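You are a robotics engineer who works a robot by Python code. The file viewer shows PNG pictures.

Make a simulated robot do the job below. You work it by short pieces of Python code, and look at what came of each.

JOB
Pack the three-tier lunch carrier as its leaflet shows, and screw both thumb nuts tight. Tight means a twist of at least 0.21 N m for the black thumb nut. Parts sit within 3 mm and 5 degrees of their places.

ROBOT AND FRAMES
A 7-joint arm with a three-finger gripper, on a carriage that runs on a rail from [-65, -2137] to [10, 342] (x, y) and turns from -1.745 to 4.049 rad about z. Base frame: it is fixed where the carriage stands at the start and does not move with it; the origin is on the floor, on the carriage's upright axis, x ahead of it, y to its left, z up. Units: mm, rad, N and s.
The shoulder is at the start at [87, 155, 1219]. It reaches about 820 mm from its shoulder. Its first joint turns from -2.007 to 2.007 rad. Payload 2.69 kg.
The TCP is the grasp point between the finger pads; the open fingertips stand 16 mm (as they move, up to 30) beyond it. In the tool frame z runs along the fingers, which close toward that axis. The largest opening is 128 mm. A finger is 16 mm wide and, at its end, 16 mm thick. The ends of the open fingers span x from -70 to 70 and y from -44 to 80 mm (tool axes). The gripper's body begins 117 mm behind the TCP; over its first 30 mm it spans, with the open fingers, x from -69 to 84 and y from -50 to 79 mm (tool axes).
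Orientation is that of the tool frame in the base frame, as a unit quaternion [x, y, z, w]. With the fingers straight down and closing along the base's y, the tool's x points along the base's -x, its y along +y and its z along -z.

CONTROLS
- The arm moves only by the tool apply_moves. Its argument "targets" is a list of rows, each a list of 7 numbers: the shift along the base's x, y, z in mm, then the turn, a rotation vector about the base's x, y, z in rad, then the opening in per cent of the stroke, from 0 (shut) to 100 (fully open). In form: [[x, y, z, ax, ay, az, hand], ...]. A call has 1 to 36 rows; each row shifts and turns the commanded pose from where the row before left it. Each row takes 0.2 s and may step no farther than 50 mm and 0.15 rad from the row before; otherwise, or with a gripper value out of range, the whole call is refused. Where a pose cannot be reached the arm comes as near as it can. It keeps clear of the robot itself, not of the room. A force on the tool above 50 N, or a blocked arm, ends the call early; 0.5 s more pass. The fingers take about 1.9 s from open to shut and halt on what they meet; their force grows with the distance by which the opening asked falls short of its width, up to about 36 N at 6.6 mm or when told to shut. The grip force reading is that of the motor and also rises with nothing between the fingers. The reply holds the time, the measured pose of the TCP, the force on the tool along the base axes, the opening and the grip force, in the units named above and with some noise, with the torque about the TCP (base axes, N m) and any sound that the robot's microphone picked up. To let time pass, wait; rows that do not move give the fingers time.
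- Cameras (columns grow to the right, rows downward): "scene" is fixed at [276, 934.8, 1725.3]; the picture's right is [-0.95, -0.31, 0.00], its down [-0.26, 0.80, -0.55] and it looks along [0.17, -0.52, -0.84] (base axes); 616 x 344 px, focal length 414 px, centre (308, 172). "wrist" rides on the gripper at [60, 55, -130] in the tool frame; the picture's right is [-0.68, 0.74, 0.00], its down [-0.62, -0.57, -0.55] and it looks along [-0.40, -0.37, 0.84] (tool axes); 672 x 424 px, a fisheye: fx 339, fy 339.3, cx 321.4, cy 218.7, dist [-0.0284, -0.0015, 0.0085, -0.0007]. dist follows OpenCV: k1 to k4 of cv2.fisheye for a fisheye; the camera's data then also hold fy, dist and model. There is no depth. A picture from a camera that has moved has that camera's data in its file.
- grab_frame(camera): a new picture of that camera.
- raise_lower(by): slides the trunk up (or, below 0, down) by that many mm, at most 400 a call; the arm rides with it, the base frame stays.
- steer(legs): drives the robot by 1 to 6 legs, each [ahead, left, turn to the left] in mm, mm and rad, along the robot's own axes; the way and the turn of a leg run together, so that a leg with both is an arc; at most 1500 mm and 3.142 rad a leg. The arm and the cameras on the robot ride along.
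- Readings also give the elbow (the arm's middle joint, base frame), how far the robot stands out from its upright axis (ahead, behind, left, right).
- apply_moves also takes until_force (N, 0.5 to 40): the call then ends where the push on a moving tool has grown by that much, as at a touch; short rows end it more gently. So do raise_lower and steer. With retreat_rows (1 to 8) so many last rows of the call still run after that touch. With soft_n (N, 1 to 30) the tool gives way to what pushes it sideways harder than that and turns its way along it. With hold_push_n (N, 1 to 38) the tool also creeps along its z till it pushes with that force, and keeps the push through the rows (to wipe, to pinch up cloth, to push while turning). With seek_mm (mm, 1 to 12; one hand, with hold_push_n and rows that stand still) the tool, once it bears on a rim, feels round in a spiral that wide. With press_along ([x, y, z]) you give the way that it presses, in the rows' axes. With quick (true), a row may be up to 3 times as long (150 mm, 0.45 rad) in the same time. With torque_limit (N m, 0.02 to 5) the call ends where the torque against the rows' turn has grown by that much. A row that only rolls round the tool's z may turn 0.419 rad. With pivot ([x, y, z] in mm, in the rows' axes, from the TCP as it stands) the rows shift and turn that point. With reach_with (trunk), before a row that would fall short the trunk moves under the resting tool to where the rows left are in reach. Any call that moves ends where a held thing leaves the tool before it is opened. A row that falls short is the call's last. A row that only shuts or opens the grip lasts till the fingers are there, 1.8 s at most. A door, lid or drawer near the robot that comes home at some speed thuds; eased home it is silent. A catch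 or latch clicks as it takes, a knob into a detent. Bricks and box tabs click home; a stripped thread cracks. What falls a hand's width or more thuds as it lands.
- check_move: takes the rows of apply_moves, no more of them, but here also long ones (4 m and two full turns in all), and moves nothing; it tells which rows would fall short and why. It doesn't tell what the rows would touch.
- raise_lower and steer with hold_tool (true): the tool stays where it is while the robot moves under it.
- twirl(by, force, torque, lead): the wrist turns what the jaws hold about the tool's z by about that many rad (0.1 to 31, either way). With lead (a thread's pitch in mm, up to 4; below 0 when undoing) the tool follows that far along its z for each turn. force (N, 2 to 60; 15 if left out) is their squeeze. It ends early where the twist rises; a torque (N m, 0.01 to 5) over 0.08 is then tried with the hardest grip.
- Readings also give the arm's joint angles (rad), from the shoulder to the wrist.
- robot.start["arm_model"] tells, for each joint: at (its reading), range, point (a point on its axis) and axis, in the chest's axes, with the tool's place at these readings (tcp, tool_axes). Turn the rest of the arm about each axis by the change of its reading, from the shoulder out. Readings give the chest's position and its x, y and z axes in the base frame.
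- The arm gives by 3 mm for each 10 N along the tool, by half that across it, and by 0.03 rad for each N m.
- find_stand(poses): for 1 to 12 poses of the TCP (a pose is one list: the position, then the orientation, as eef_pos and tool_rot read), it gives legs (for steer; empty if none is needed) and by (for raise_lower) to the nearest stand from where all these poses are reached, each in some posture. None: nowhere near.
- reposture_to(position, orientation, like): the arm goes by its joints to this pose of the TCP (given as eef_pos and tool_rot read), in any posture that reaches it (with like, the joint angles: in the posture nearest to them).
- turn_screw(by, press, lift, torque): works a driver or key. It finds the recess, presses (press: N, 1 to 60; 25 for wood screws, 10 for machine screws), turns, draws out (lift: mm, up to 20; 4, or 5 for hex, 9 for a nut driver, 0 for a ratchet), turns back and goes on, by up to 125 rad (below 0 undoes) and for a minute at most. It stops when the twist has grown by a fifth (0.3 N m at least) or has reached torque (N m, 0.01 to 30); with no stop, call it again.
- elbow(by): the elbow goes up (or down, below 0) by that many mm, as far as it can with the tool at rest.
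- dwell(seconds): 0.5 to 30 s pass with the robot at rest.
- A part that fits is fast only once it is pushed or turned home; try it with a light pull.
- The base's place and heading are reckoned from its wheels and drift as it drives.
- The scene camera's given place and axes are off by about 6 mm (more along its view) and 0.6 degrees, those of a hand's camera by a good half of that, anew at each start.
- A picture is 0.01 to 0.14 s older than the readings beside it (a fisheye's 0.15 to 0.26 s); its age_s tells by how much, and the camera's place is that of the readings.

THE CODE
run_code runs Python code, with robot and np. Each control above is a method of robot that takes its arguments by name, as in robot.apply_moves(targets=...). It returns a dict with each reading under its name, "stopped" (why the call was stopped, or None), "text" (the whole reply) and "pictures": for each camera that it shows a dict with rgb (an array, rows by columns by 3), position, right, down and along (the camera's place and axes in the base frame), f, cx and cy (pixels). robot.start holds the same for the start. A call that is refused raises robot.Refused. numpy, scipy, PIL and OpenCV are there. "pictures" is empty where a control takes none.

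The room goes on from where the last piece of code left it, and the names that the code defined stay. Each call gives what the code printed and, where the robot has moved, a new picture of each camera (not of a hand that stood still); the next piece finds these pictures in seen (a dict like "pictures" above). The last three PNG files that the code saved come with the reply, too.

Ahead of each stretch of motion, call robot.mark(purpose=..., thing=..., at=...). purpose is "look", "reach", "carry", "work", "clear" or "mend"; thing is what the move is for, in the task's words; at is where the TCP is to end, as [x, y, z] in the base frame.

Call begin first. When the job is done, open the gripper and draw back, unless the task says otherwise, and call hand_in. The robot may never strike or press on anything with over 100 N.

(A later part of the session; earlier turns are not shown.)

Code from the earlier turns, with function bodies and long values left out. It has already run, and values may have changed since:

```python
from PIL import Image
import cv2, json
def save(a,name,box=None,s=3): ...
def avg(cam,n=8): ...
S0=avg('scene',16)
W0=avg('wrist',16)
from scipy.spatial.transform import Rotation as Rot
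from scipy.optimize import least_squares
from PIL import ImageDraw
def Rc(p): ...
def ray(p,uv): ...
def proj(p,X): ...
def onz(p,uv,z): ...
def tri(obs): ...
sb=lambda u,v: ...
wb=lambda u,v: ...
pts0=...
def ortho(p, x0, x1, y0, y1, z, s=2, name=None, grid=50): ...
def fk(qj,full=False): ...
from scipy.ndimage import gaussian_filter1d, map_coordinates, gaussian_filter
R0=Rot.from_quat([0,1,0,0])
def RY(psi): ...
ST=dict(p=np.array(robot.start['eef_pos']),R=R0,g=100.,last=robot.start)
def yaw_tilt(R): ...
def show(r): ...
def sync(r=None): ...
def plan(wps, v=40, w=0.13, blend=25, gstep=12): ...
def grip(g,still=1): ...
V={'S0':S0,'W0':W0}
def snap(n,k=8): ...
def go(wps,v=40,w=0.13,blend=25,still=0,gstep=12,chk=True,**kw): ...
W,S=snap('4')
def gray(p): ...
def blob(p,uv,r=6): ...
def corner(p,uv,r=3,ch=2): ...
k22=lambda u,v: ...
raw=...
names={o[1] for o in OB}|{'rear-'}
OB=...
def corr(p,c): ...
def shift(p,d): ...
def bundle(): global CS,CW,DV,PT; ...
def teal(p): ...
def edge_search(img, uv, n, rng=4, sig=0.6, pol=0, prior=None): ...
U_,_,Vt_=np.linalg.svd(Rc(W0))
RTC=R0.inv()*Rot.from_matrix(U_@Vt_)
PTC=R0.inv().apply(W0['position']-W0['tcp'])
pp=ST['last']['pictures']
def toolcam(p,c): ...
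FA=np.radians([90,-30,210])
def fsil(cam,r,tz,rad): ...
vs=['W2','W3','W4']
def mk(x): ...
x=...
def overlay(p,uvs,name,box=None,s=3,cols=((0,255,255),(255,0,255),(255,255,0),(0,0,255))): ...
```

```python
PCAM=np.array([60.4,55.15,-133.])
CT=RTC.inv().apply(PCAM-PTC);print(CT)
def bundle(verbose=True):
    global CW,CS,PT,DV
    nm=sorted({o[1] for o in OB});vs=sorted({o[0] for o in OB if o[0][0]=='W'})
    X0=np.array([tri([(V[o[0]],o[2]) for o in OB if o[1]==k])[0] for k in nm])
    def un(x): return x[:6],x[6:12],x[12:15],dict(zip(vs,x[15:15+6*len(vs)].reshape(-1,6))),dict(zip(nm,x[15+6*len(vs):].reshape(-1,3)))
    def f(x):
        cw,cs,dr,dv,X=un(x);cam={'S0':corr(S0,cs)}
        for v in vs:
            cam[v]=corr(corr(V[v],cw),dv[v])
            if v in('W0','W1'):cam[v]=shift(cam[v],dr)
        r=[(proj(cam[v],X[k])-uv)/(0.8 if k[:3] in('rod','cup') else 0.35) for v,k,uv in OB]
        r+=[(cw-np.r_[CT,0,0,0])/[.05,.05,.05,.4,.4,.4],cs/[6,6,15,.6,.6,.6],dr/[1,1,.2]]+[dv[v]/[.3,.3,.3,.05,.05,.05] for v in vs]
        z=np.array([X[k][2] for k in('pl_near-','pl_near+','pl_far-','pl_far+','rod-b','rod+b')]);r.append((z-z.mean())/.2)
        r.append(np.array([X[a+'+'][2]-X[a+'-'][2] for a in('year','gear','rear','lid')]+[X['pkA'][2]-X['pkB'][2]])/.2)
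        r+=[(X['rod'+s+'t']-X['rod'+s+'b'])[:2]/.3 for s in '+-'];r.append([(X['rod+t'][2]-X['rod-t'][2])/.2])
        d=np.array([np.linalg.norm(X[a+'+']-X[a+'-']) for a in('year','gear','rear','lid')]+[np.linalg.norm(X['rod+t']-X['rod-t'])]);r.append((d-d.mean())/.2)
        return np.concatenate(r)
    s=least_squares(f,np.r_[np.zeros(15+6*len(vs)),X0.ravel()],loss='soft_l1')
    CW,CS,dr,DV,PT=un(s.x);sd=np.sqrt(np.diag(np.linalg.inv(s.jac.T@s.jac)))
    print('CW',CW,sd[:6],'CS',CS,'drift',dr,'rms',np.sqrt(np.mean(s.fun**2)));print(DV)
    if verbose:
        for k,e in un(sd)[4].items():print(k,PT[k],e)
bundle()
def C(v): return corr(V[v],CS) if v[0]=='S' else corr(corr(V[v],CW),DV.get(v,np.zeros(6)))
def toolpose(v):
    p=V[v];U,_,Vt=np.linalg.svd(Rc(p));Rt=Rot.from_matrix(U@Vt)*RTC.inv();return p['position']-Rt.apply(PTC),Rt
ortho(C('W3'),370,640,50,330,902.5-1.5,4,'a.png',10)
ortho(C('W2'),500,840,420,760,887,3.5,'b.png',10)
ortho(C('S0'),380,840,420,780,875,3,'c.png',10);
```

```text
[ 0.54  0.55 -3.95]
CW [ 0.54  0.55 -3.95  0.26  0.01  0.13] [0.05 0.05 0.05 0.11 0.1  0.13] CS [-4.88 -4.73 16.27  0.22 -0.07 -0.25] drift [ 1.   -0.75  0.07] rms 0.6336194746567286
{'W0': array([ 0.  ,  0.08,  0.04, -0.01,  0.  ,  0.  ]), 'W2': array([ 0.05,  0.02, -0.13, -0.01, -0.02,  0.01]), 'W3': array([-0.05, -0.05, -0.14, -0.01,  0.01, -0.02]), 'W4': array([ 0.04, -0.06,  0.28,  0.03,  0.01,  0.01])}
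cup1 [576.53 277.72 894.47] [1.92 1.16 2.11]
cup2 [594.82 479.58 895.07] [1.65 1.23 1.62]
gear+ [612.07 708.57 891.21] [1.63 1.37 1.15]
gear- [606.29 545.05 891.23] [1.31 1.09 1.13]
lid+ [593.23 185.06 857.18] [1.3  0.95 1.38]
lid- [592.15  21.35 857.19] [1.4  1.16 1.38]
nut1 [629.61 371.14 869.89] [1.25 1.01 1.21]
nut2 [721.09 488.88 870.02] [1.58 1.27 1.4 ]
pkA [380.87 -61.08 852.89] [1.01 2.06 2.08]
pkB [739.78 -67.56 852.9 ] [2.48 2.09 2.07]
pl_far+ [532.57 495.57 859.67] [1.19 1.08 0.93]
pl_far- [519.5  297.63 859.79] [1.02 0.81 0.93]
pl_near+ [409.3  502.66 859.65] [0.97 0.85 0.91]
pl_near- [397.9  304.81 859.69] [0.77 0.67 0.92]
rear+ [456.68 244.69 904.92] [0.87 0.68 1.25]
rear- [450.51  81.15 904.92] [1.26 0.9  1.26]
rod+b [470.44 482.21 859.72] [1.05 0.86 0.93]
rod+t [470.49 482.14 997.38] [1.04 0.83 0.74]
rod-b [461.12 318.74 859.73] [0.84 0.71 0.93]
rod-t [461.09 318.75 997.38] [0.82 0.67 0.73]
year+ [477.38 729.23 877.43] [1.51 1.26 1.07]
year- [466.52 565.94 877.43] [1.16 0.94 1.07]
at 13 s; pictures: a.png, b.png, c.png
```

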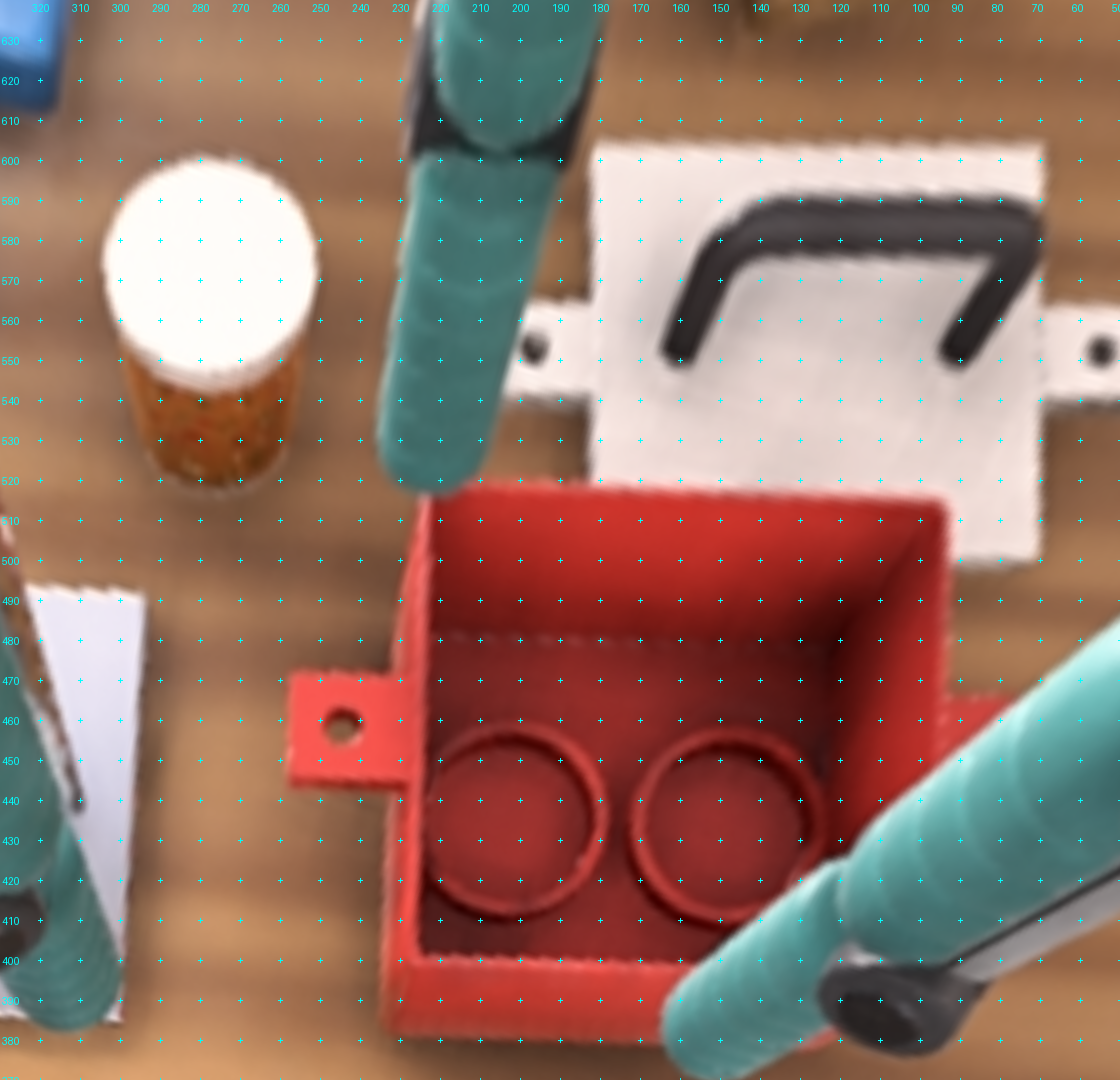

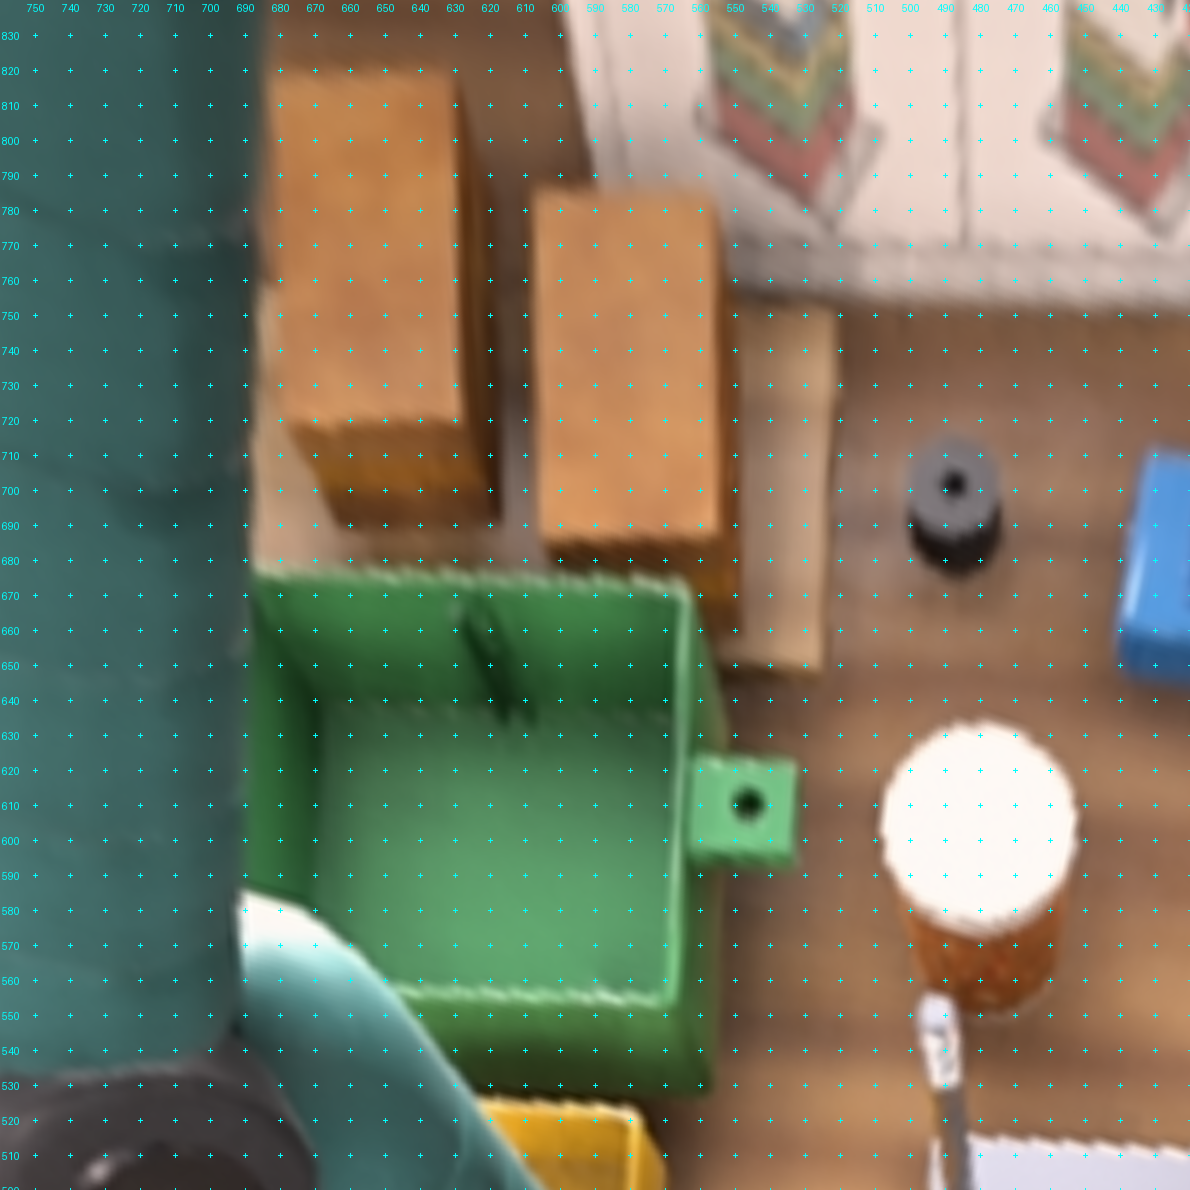

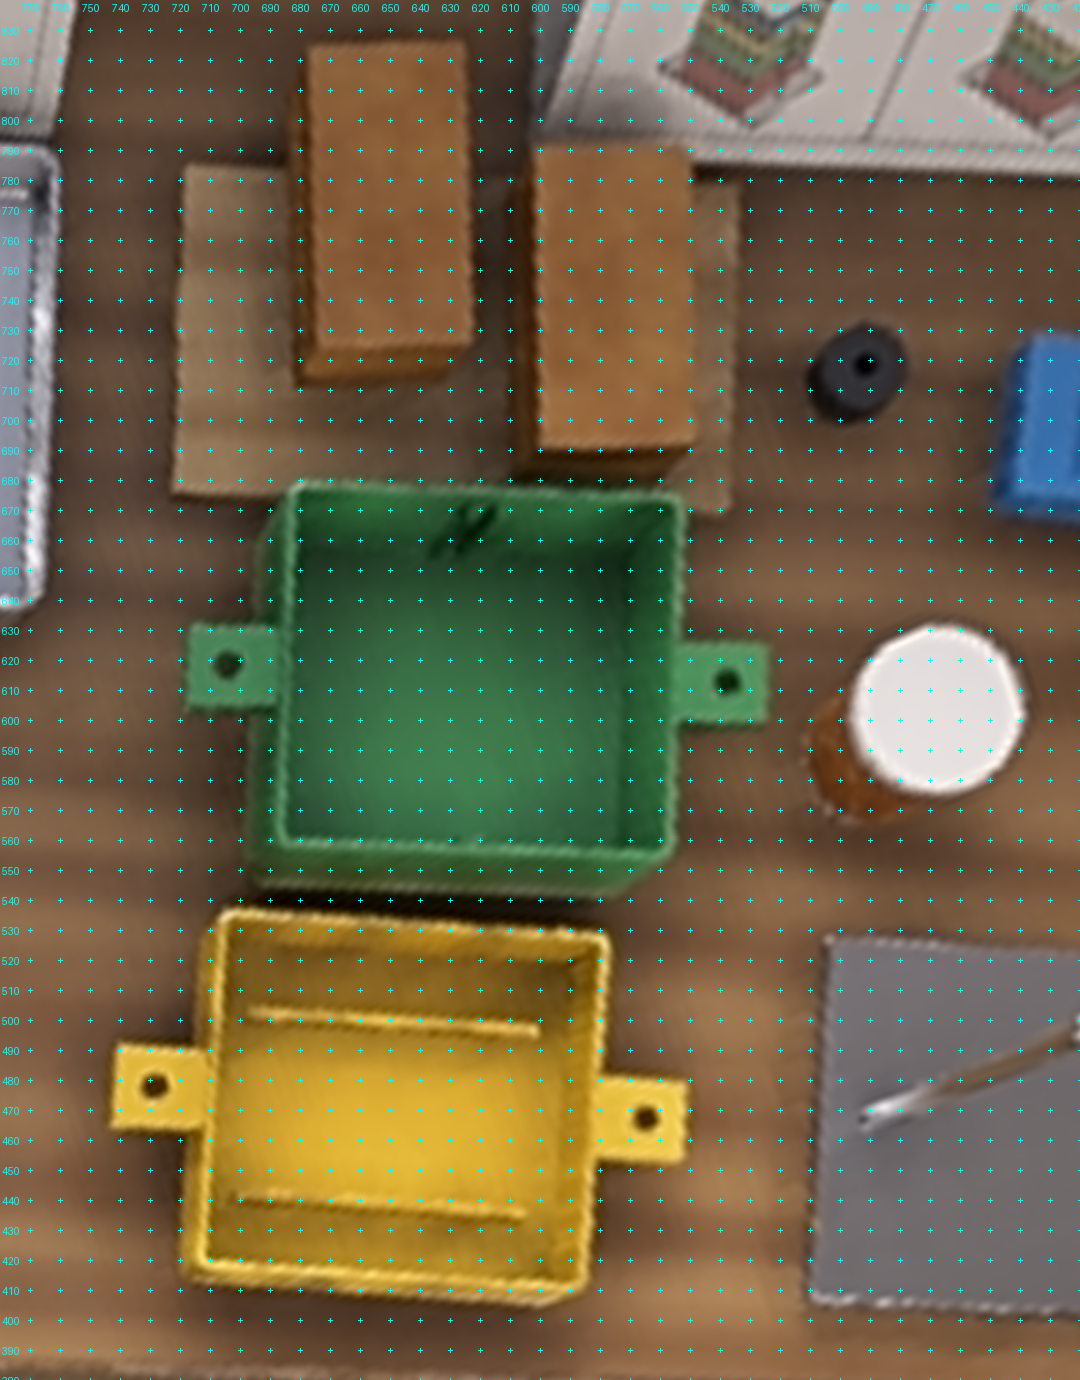

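```python
def tipz(w):
    r=w/2+8; return 30-(78-np.sqrt(78**2-(r-28)**2))
def segdist(O,X,A,B):
    # distance between sight segments O->X and the segment A-B
    Q=A+np.linspace(0,1,12)[:,None]*(B-A);D=X-O;L2=(D*D).sum(1)
    t=np.clip(((Q-O)@D.T)/L2,0,1);return np.linalg.norm(O+t[...,None]*D-Q[:,None,:],axis=2).min(0)
def hand_caps(T,Rt,w,body=False):
    r=w/2+8;tz=tipz(w);cs=[]
    for a in FA:
        e=np.array([np.cos(a),np.sin(a),0]);s=np.array([-e[1],e[0],0]);Z=np.array([0,0,1.])
        cs+=[(e*r+Z*(tz-7),e*r+Z*(tz-32),8.3),(e*(r+1)+Z*(tz-34),e*(r+1)+Z*(tz-66),10),(e*(r+5)+Z*(tz-72),e*34+Z*-125,11.5),
             (e*(r+7)+Z*(tz-31)-s*7,e*(r+7)+Z*(tz-31)+s*7,8),(e*(r+8)+Z*(tz-68)-s*8,e*(r+8)+Z*(tz-68)+s*8,9)]
    if body: cs+=[(np.array([0,0,-135.]),np.array([0,0,-300.]),56),(np.array([60,55,-135.]),np.array([70,64,-150.]),24),(np.array([-62,50,-135.]),np.array([-70,58,-150.]),26)]
    return [(T+Rt.apply(a),T+Rt.apply(b),r) for a,b,r in cs]
def free(v,X,m=0.5):
    cam=C(v);wv='W'+v[1:];T,Rt=toolpose(wv);ok=np.ones(len(X),bool)
    for A,B,r in hand_caps(T,Rt,V[wv].get('w',128),v[0]=='S'): ok&=segdist(cam['position'],X,A,B)>r+m
    uv=proj(cam,X);h,w=cam['rgb'].shape[:2]
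    return ok&(uv[:,0]>4)&(uv[:,0]<w-5)&(uv[:,1]>4)&(uv[:,1]<h-5)
def pose(x): return np.array(x[:3]),Rot.from_euler('ZYX',x[3:6],degrees=True)
def hitbox(O,D,lo,hi):
    with np.errstate(divide='ignore',invalid='ignore'):
        a=(lo-O)/D;b=(hi-O)/D
    return np.minimum(a,b).max(1)<np.maximum(a,b).min(1)
def box_pts(boxes,ns=None):
    P=[];Tn=[];N=[];j=0
    for lo,hi in boxes:
        for ax in range(3):
            n=ns[j] if ns else max(int((hi[ax]-lo[ax]-6)/2.5),0);N.append(n);j+=1
            if n==0: continue
            o=[k for k in range(3) if k!=ax]
            for a in(lo,hi):
                for b in(lo,hi):
                    p=np.zeros((n,3));p[:,ax]=np.linspace(lo[ax]+4,hi[ax]-4,n);p[:,o[0]]=a[o[0]];p[:,o[1]]=b[o[1]];P.append(p);Tn.append(np.tile(np.eye(3)[ax],(n,1)))
    return np.vstack(P),np.vstack(Tn),N
def chan(p,c):
    a=np.asarray(p['rgb'],float);R,G,B=a[...,0],a[...,1],a[...,2]
    return dict(red=R-1.5*G,green=1.3*G-R,yellow=G-1.35*B,blue=B-0.6*R,white=B,dark=-R)[c] if c!='any' else a
def fitboxes(x0,boxf,views,col,sig,rngs=(4,3,2),thr=3,draw=None,extra=None,sel=None,vert=False):
    x0=np.array(x0,float);x=x0.copy();sig=np.array(sig,float)
    for rng in rngs:
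        bx=[(np.array(a,float),np.array(b,float)) for a,b in boxf(x[6:])];P,Tn,ns=box_pts(bx);t,R=pose(x);data=[]
        for v in views:
            cam=C(v);X=t+R.apply(P);uv=proj(cam,X);d=proj(cam,X+R.apply(Tn)*.5)-uv;d/=np.linalg.norm(d,axis=1)[:,None];n=np.c_[-d[:,1],d[:,0]]
            O=R.inv().apply(cam['position']-t)
            hit=lambda q:np.any([hitbox(O,R.inv().apply(ray(cam,q)),lo,hi) for lo,hi in bx],0)
            a,b=hit(uv+.08*n),hit(uv-.08*n);n[a]*=-1;ok=(a!=b)&~hit(uv+3*n)&free(v,X)
            if not vert: ok&=Tn[:,2]==0
            if sel: ok&=sel(v,P,uv)
            o,s=edge_search(chan(cam,col),uv,n,rng,pol=0 if col=='any' else -1,prior=rng);ok&=s>thr
            data.append((v,cam,ok,(uv+o[:,None]*n)[ok],n[ok]))
        def f(x):
            t,R=pose(x);P=box_pts(boxf(x[6:]),ns)[0]
            r=[((proj(cam,t+R.apply(P[ok]))-m)*n).sum(1)/.4 for v,cam,ok,m,n in data if ok.any()]
            return np.concatenate(r+[(x-x0)/sig]+([extra(x)] if extra else []))
        s=least_squares(f,x,loss='cauchy',f_scale=1.2);x=s.x
    sd=np.sqrt(np.diag(np.linalg.pinv(s.jac.T@s.jac)))
    print('fit',x,'\n sd',sd,'n',[int(d[2].sum()) for d in data],'med',np.median(np.abs(s.fun))*.4)
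    if draw:
        t,R=pose(x);P=box_pts(boxf(x[6:]),ns)[0];ims=[]
        for v,cam,ok,m,n in data:
            uv=proj(cam,t+R.apply(P));lo=uv.min(0)-10;hi=uv.max(0)+10;box=(int(lo[0]),int(lo[1]),int(hi[0]),int(hi[1]))
            overlay(cam,[uv[ok],m],'/tmp/t.png',box,min((1500 if len(data)==1 else 780)/(box[2]-box[0]),(1000 if len(data)<3 else 600)/(box[3]-box[1])));ims.append(Image.open('/tmp/t.png').copy())
        sheet(ims,draw)
    return x
def sheet(ims,name,nc=2):
    w=max(i.width for i in ims);h=max(i.height for i in ims);nc=min(nc,len(ims));S=Image.new('RGB',(w*nc,h*((len(ims)+nc-1)//nc)))
    for k,i in enumerate(ims):S.paste(i,(w*(k%nc),h*(k//nc)))
    S.save(name)
# tier frame: origin at the ear top between the holes; dims: W,L,rim above,bottom below,ear width,ear end,ear thickness
def tierb(d):
    W,L,up,dn,ew,ee,et=d;return [((-W/2,-L/2,-dn),(W/2,L/2,up)),((-ew/2,L/2-1,-et),(ew/2,ee,0)),((-ew/2,-ee,-et),(ew/2,-L/2+1,0))]
def init(k):
    a,b=PT[k+'+'],PT[k+'-'];return [*((a+b)/2),np.degrees(np.arctan2(-(a-b)[0],(a-b)[1])),0,0]
XR=fitboxes(init('rear')+[119,129,4,51,27,95,3],tierb,['W2','W3','W4','S0'],'red',[5,5,5,3,.01,.01,3,3,3,3,3,3,.3],draw='a.png')
XG=fitboxes(init('gear')+[*XR[6:9],37,*XR[10:]],tierb,['W2','W3','S0'],'green',[5,5,5,3,.01,.01,3,3,3,3,3,3,.3],draw='b.png')
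XY=fitboxes(init('year')+[*XR[6:9],23,*XR[10:]],tierb,['W2','W3','S0'],'yellow',[5,5,5,3,.01,.01,3,3,3,3,3,3,.3],draw='c.png')
```

```text
fit [453.99 161.36 902.75  -2.08  -0.     0.   118.18 127.17   3.87  51.98  26.92  96.48   2.98] 
 sd [0.16 0.16 0.33 0.07 0.01 0.01 0.36 0.35 0.32 0.44 0.25 0.18 0.28] n [72, 162, 66, 189] med 0.2291681770318611
fit [608.64 626.98 891.94  -1.81   0.     0.   121.12 130.19   1.97  34.64  25.64  94.38   2.95] 
 sd [0.11 0.08 0.23 0.07 0.01 0.01 0.29 0.29 0.27 0.38 0.37 0.17 0.29] n [75, 169, 209] med 0.1464664218477336
fit [471.66 647.58 877.67  -3.86   0.     0.   115.07 124.89   2.76  24.81  29.38  96.26   2.99] 
 sd [0.07 0.09 0.29 0.06 0.01 0.01 0.18 0.31 0.32 0.37 0.31 0.18 0.29] n [100, 183, 215] med 0.1522830255423184
at 13 s; pictures: b.png, t.png, c.png
```

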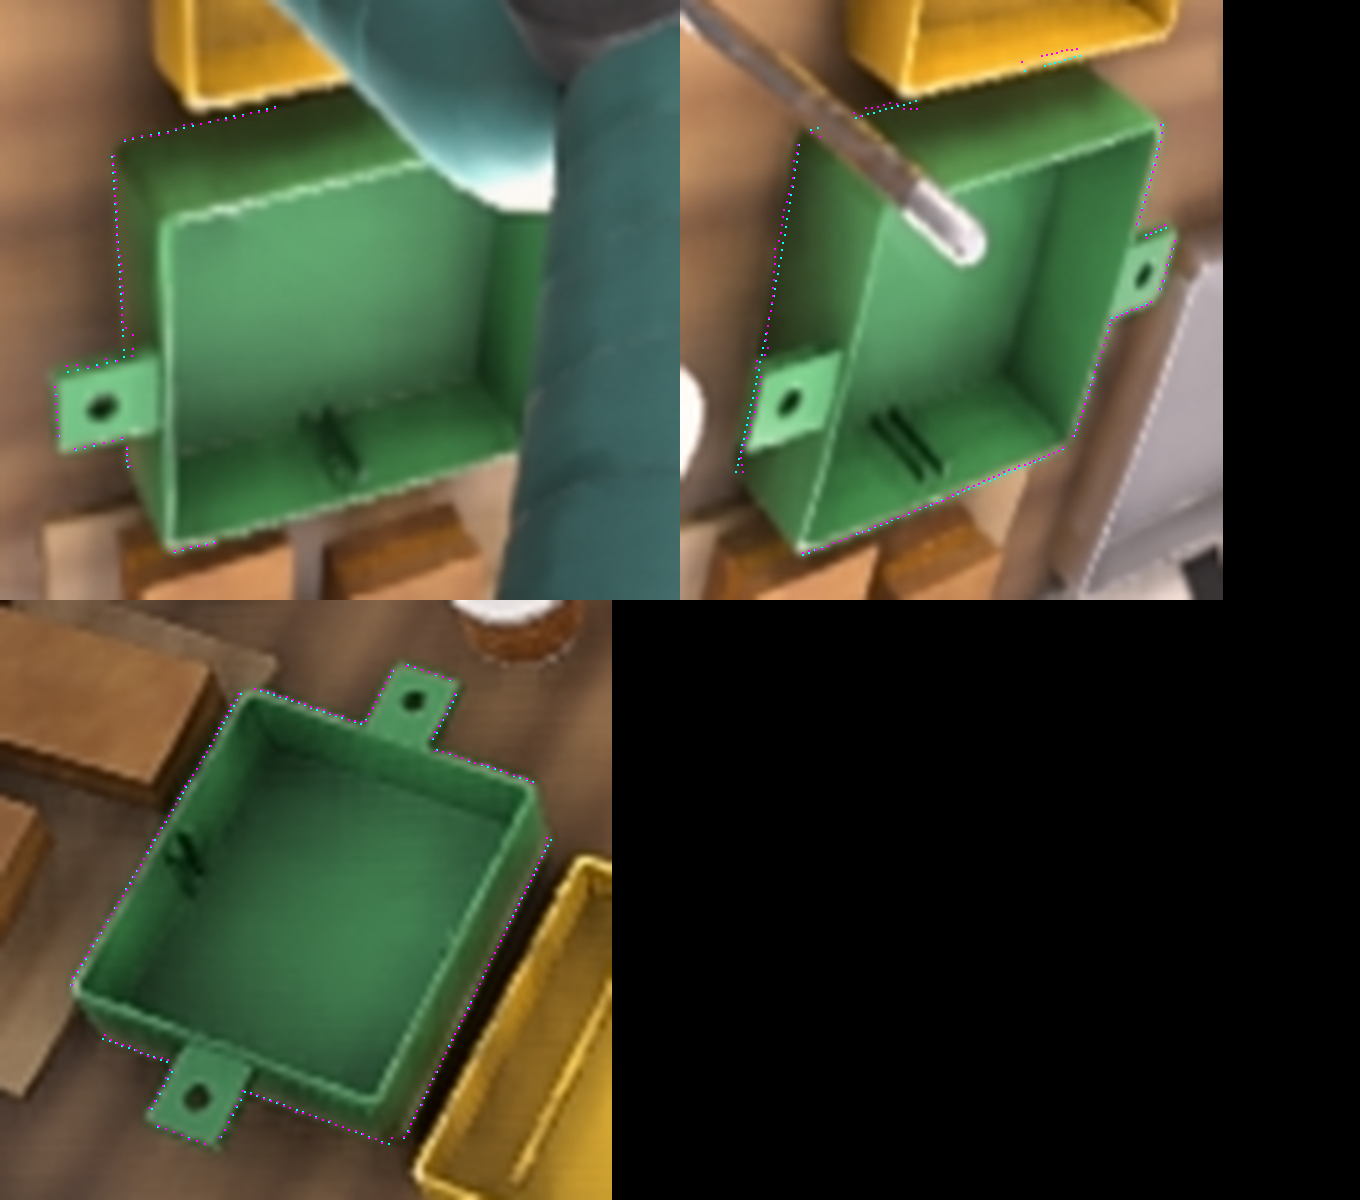

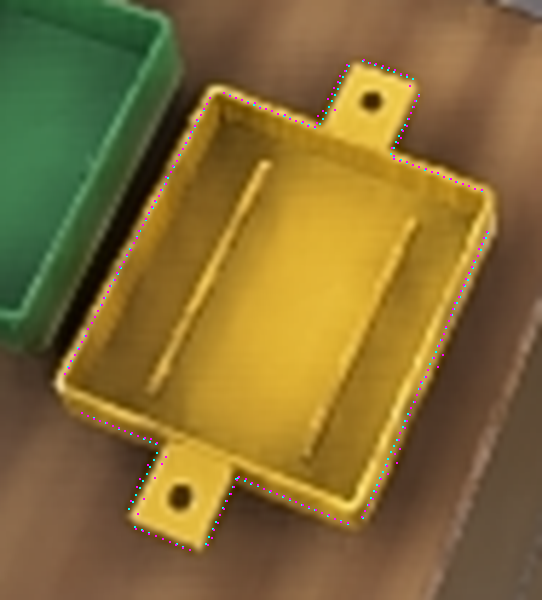

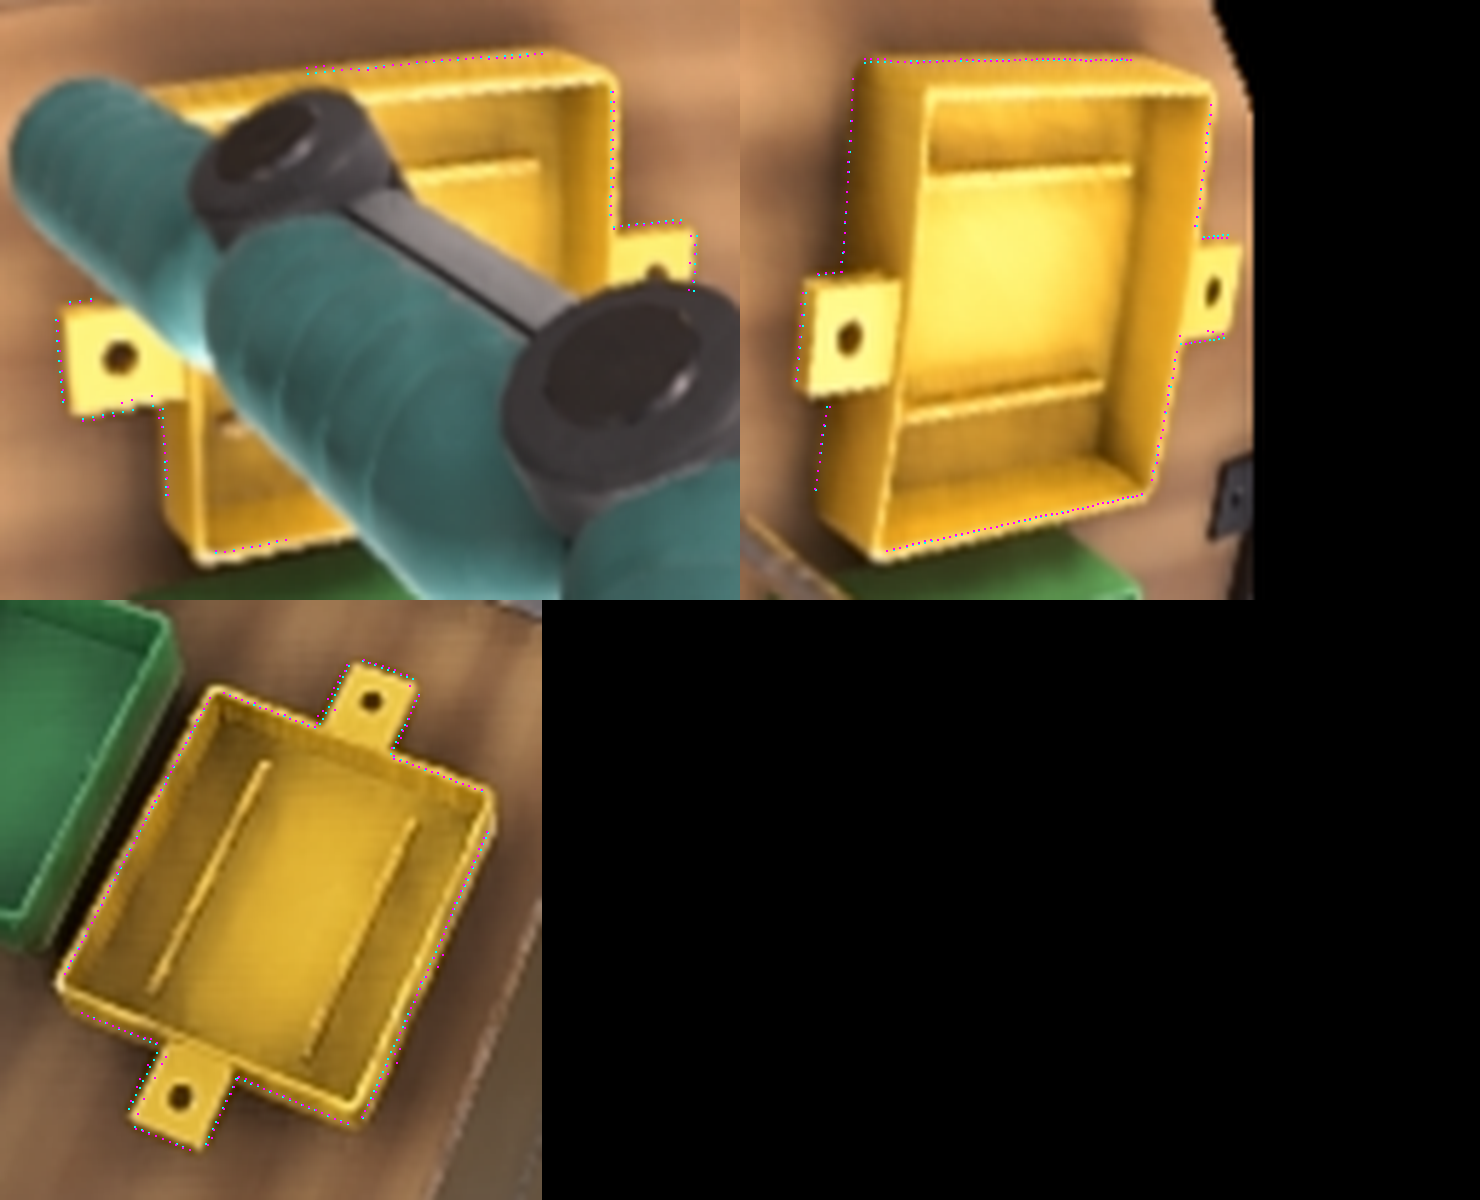

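```python
import inspect
_ov=overlay
def overlay(p,uvs,name,box=None,s=3,cols=((0,255,255),(255,0,255),(255,255,0),(0,0,255))):
    box=box or (0,0,p['rgb'].shape[1],p['rgb'].shape[0])
    im=Image.fromarray(np.clip(p['rgb'],0,255).astype(np.uint8)).crop(box);im=im.resize((int(im.width*s),int(im.height*s)),Image.LANCZOS);d=ImageDraw.Draw(im)
    for i,uv in enumerate(uvs):
        for u,v in np.reshape(uv,(-1,2)):
            a,b=(u+.5-box[0])*s,(v+.5-box[1])*s;d.rectangle([a-1,b-1,a,b],fill=cols[i%len(cols)])
    if name: im.save(name)
    return im
fitboxes.__code__=fitboxes.__code__.replace(co_consts=tuple('/tmp/t.bmp' if isinstance(c,str) and c=='/tmp/t.png' else c for c in fitboxes.__code__.co_consts))
XR=fitboxes(XR,tierb,['W2','W3','W4','S0'],'any',[5,5,5,3,.01,.01,3,3,3,3,3,3,.3],rngs=(2,1.5,1.5),thr=6,draw='a.png')
XG=fitboxes([*XG[:6],*XR[6:9],XG[9],*XR[10:]],tierb,['W2','W3','S0'],'any',[5,5,5,3,.01,.01,3,3,3,3,3,3,.3],rngs=(2,1.5,1.5),thr=6)
XY=fitboxes([*XY[:6],*XR[6:9],XY[9],*XR[10:]],tierb,['W2','W3','S0'],'any',[5,5,5,3,.01,.01,3,3,3,3,3,3,.3],rngs=(2,1.5,1.5),thr=6)
ortho(C('W4'),370,540,70,270,906.5,6,'b.png',10);
save(V['W4']['rgb'],'c.png',(470,160,650,330),7)
```

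```text
fit [453.09 162.75 903.88  -2.05  -0.     0.   117.44 124.48   4.2   52.89  27.98  95.5    1.74] 
 sd [0.15 0.14 0.47 0.08 0.01 0.01 0.34 0.32 0.48 0.54 0.5  0.18 0.8 ] n [73, 155, 61, 170] med 0.18774468901016478
fit [609.01 626.89 891.56  -2.01   0.    -0.   121.9  123.42   1.81  35.17  25.92  94.45   0.47] 
 sd [0.11 0.09 0.28 0.07 0.01 0.01 0.32 0.3  0.34 0.41 0.48 0.17 0.6 ] n [62, 157, 212] med 0.1444308212000949
fit [471.8  647.63 877.5   -3.81   0.     0.   120.21 130.01   3.13  21.25  27.13  95.06   0.05] 
 sd [0.06 0.07 0.19 0.04 0.01 0.01 0.2  0.3  0.24 0.41 0.14 0.1  0.24] n [135, 217, 275] med 0.10919069641804804
at 13 s; pictures: a.png, b.png, c.png
```

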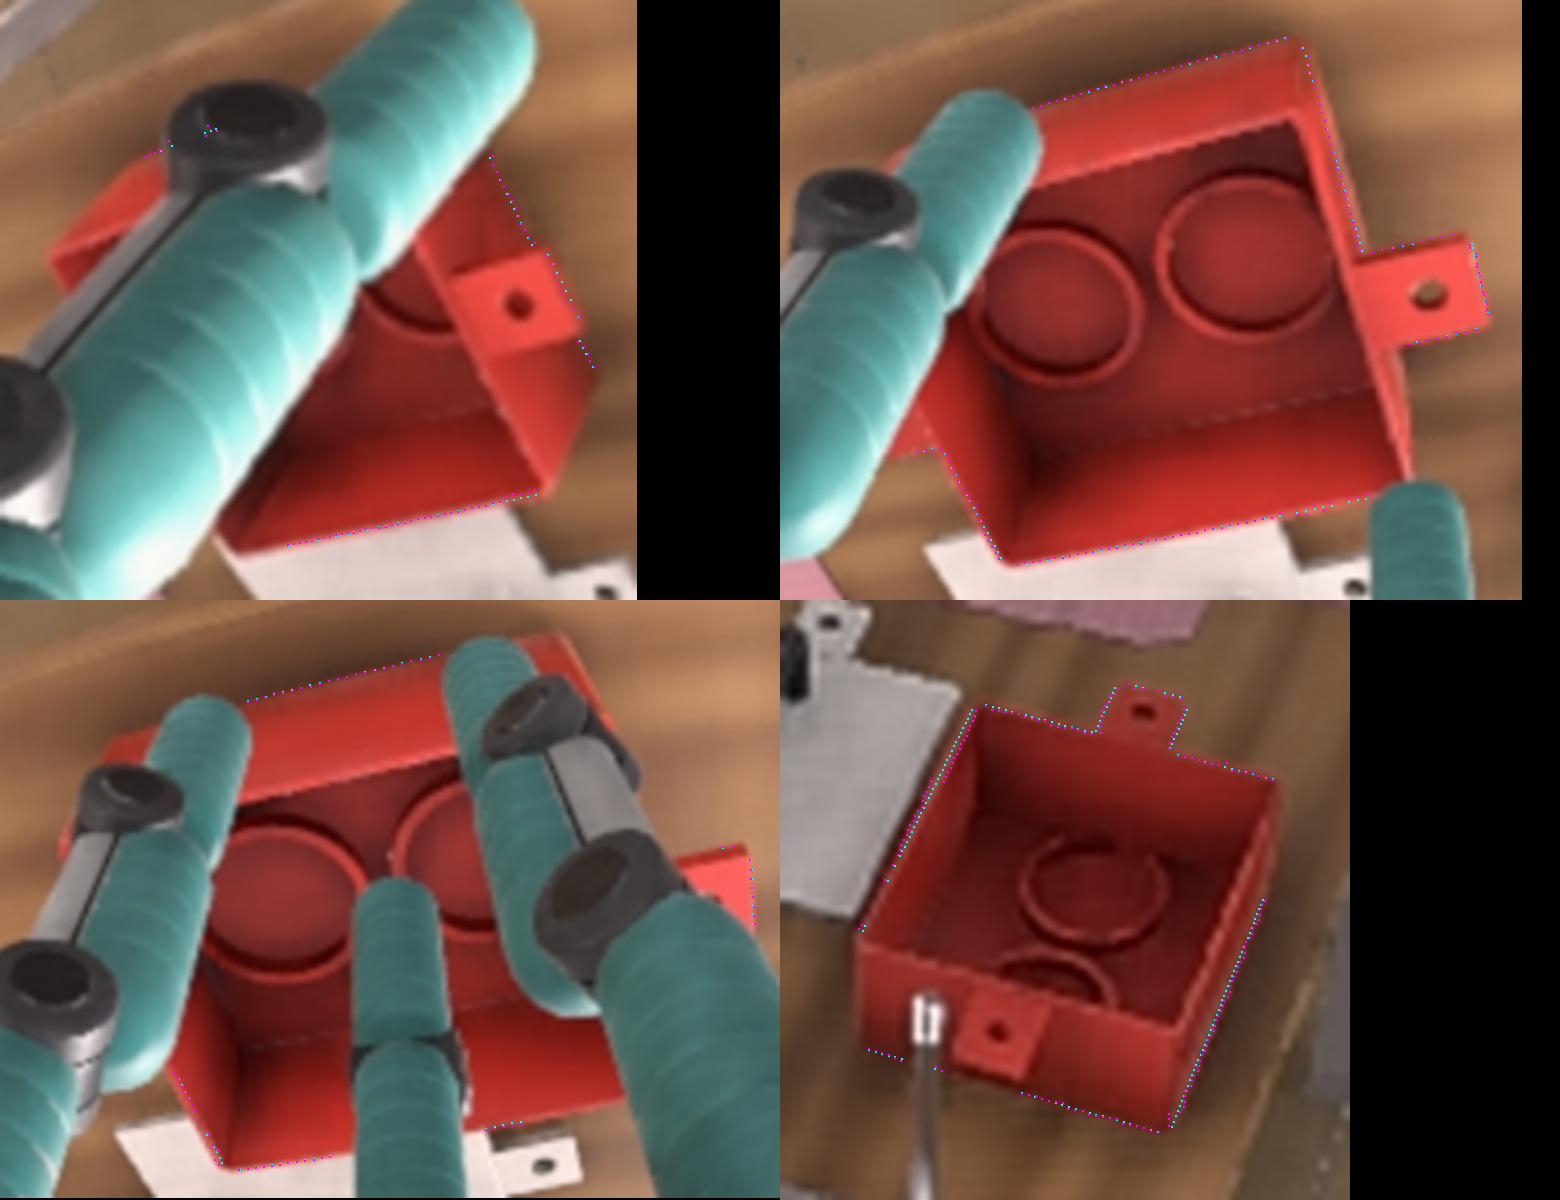

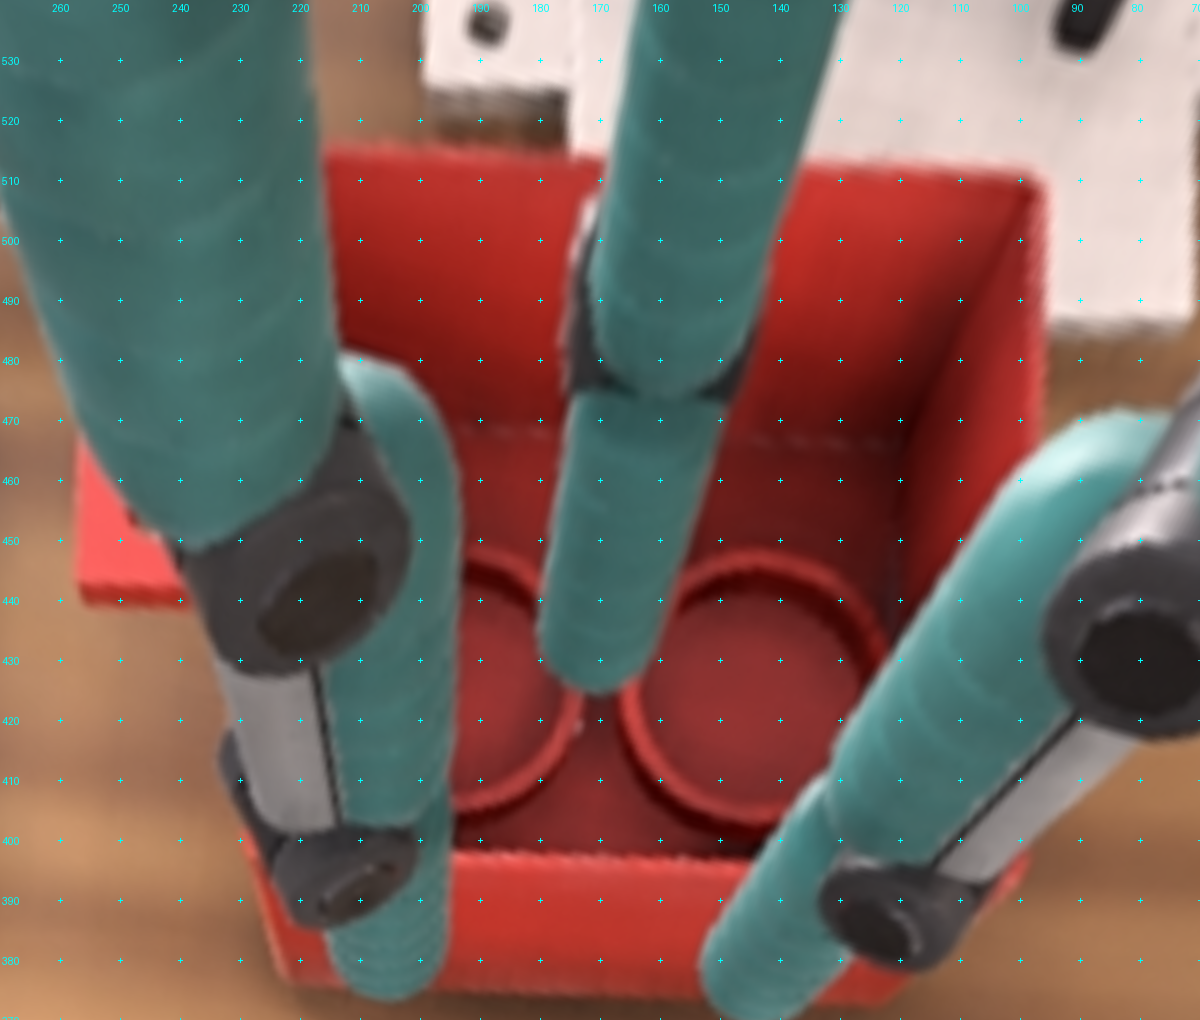

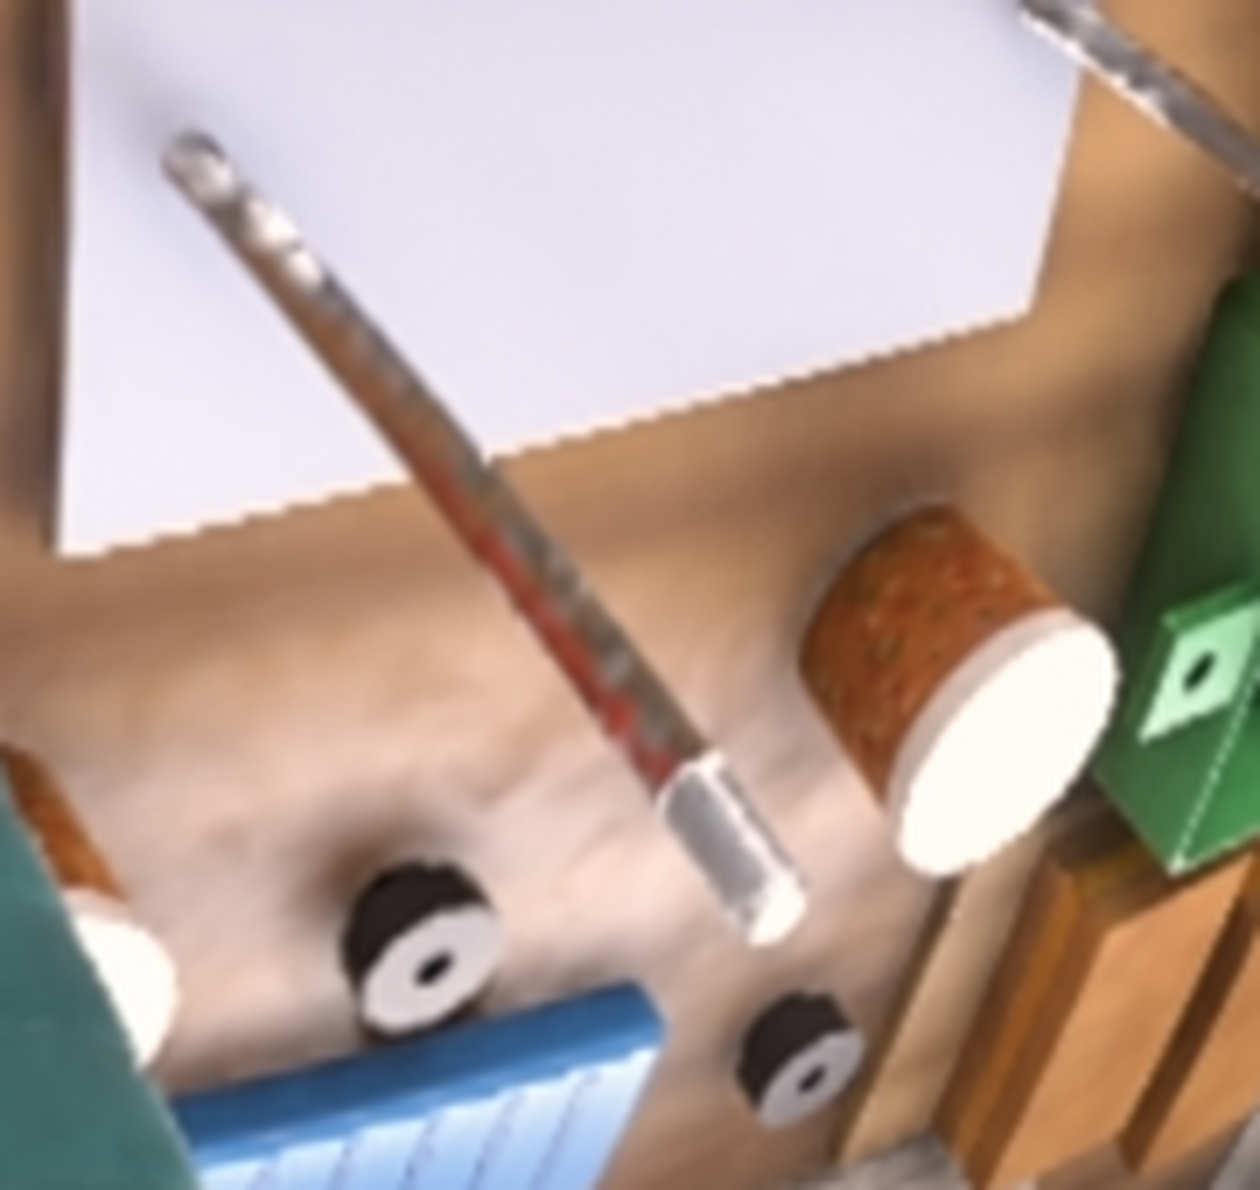

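```python
def clearview(T,Rt,w,X):
    O=T+Rt.apply(PCAM);return np.min([segdist(O,np.array(X,float),A,B)-r for A,B,r in hand_caps(np.array(T),Rt,w)],0)
print(clearview(np.array([391.9,165.2,907]),RY(27.9),8,[PT['rear+'],PT['rear-']]))
print(toolpose('W4')[0],toolpose('W3')[0],toolpose('W2')[0])
r=go([([391,165.5,955],RY(27.9),24),([391.5,165.2,907.5],None,16)],v=25,blend=12,still=2)
W,S=snap('5');T,Rt=toolpose('W5');print(T,yaw_tilt(Rt))
save(W['rgb'],'a.png',None,2.2);ortho(C('W5'),370,540,60,270,905,6,'b.png',10);
```

```text
[12.47 -3.03]
[378.11 179.37 974.68] [ 374.94  245.87 1045.51] [ 374.71  437.29 1109.54]
t 15.1 pos [390.8, 162.9, 907.6] cmd [391.5 165.2 907.5] yaw,ry,rx [27.88  0.14  0.08] F [-0.5, -0.4, -0.1] M [0.03, 0.01, -0.02] w 21.7 ff 0.1 stop None
    mean force: [-0.02, 0.06, -0.04]
    joint angles: [-0.445, 1.379, 0.806, 2.176, -0.049, 0.187, -1.466]
    joints allow a turn about the tool's z of: [4.538, -4.363]
[390.43 162.76 906.73] [27.85  0.05 -0.02]
at 15 s; pictures: scene, wrist, a.png, b.png
```

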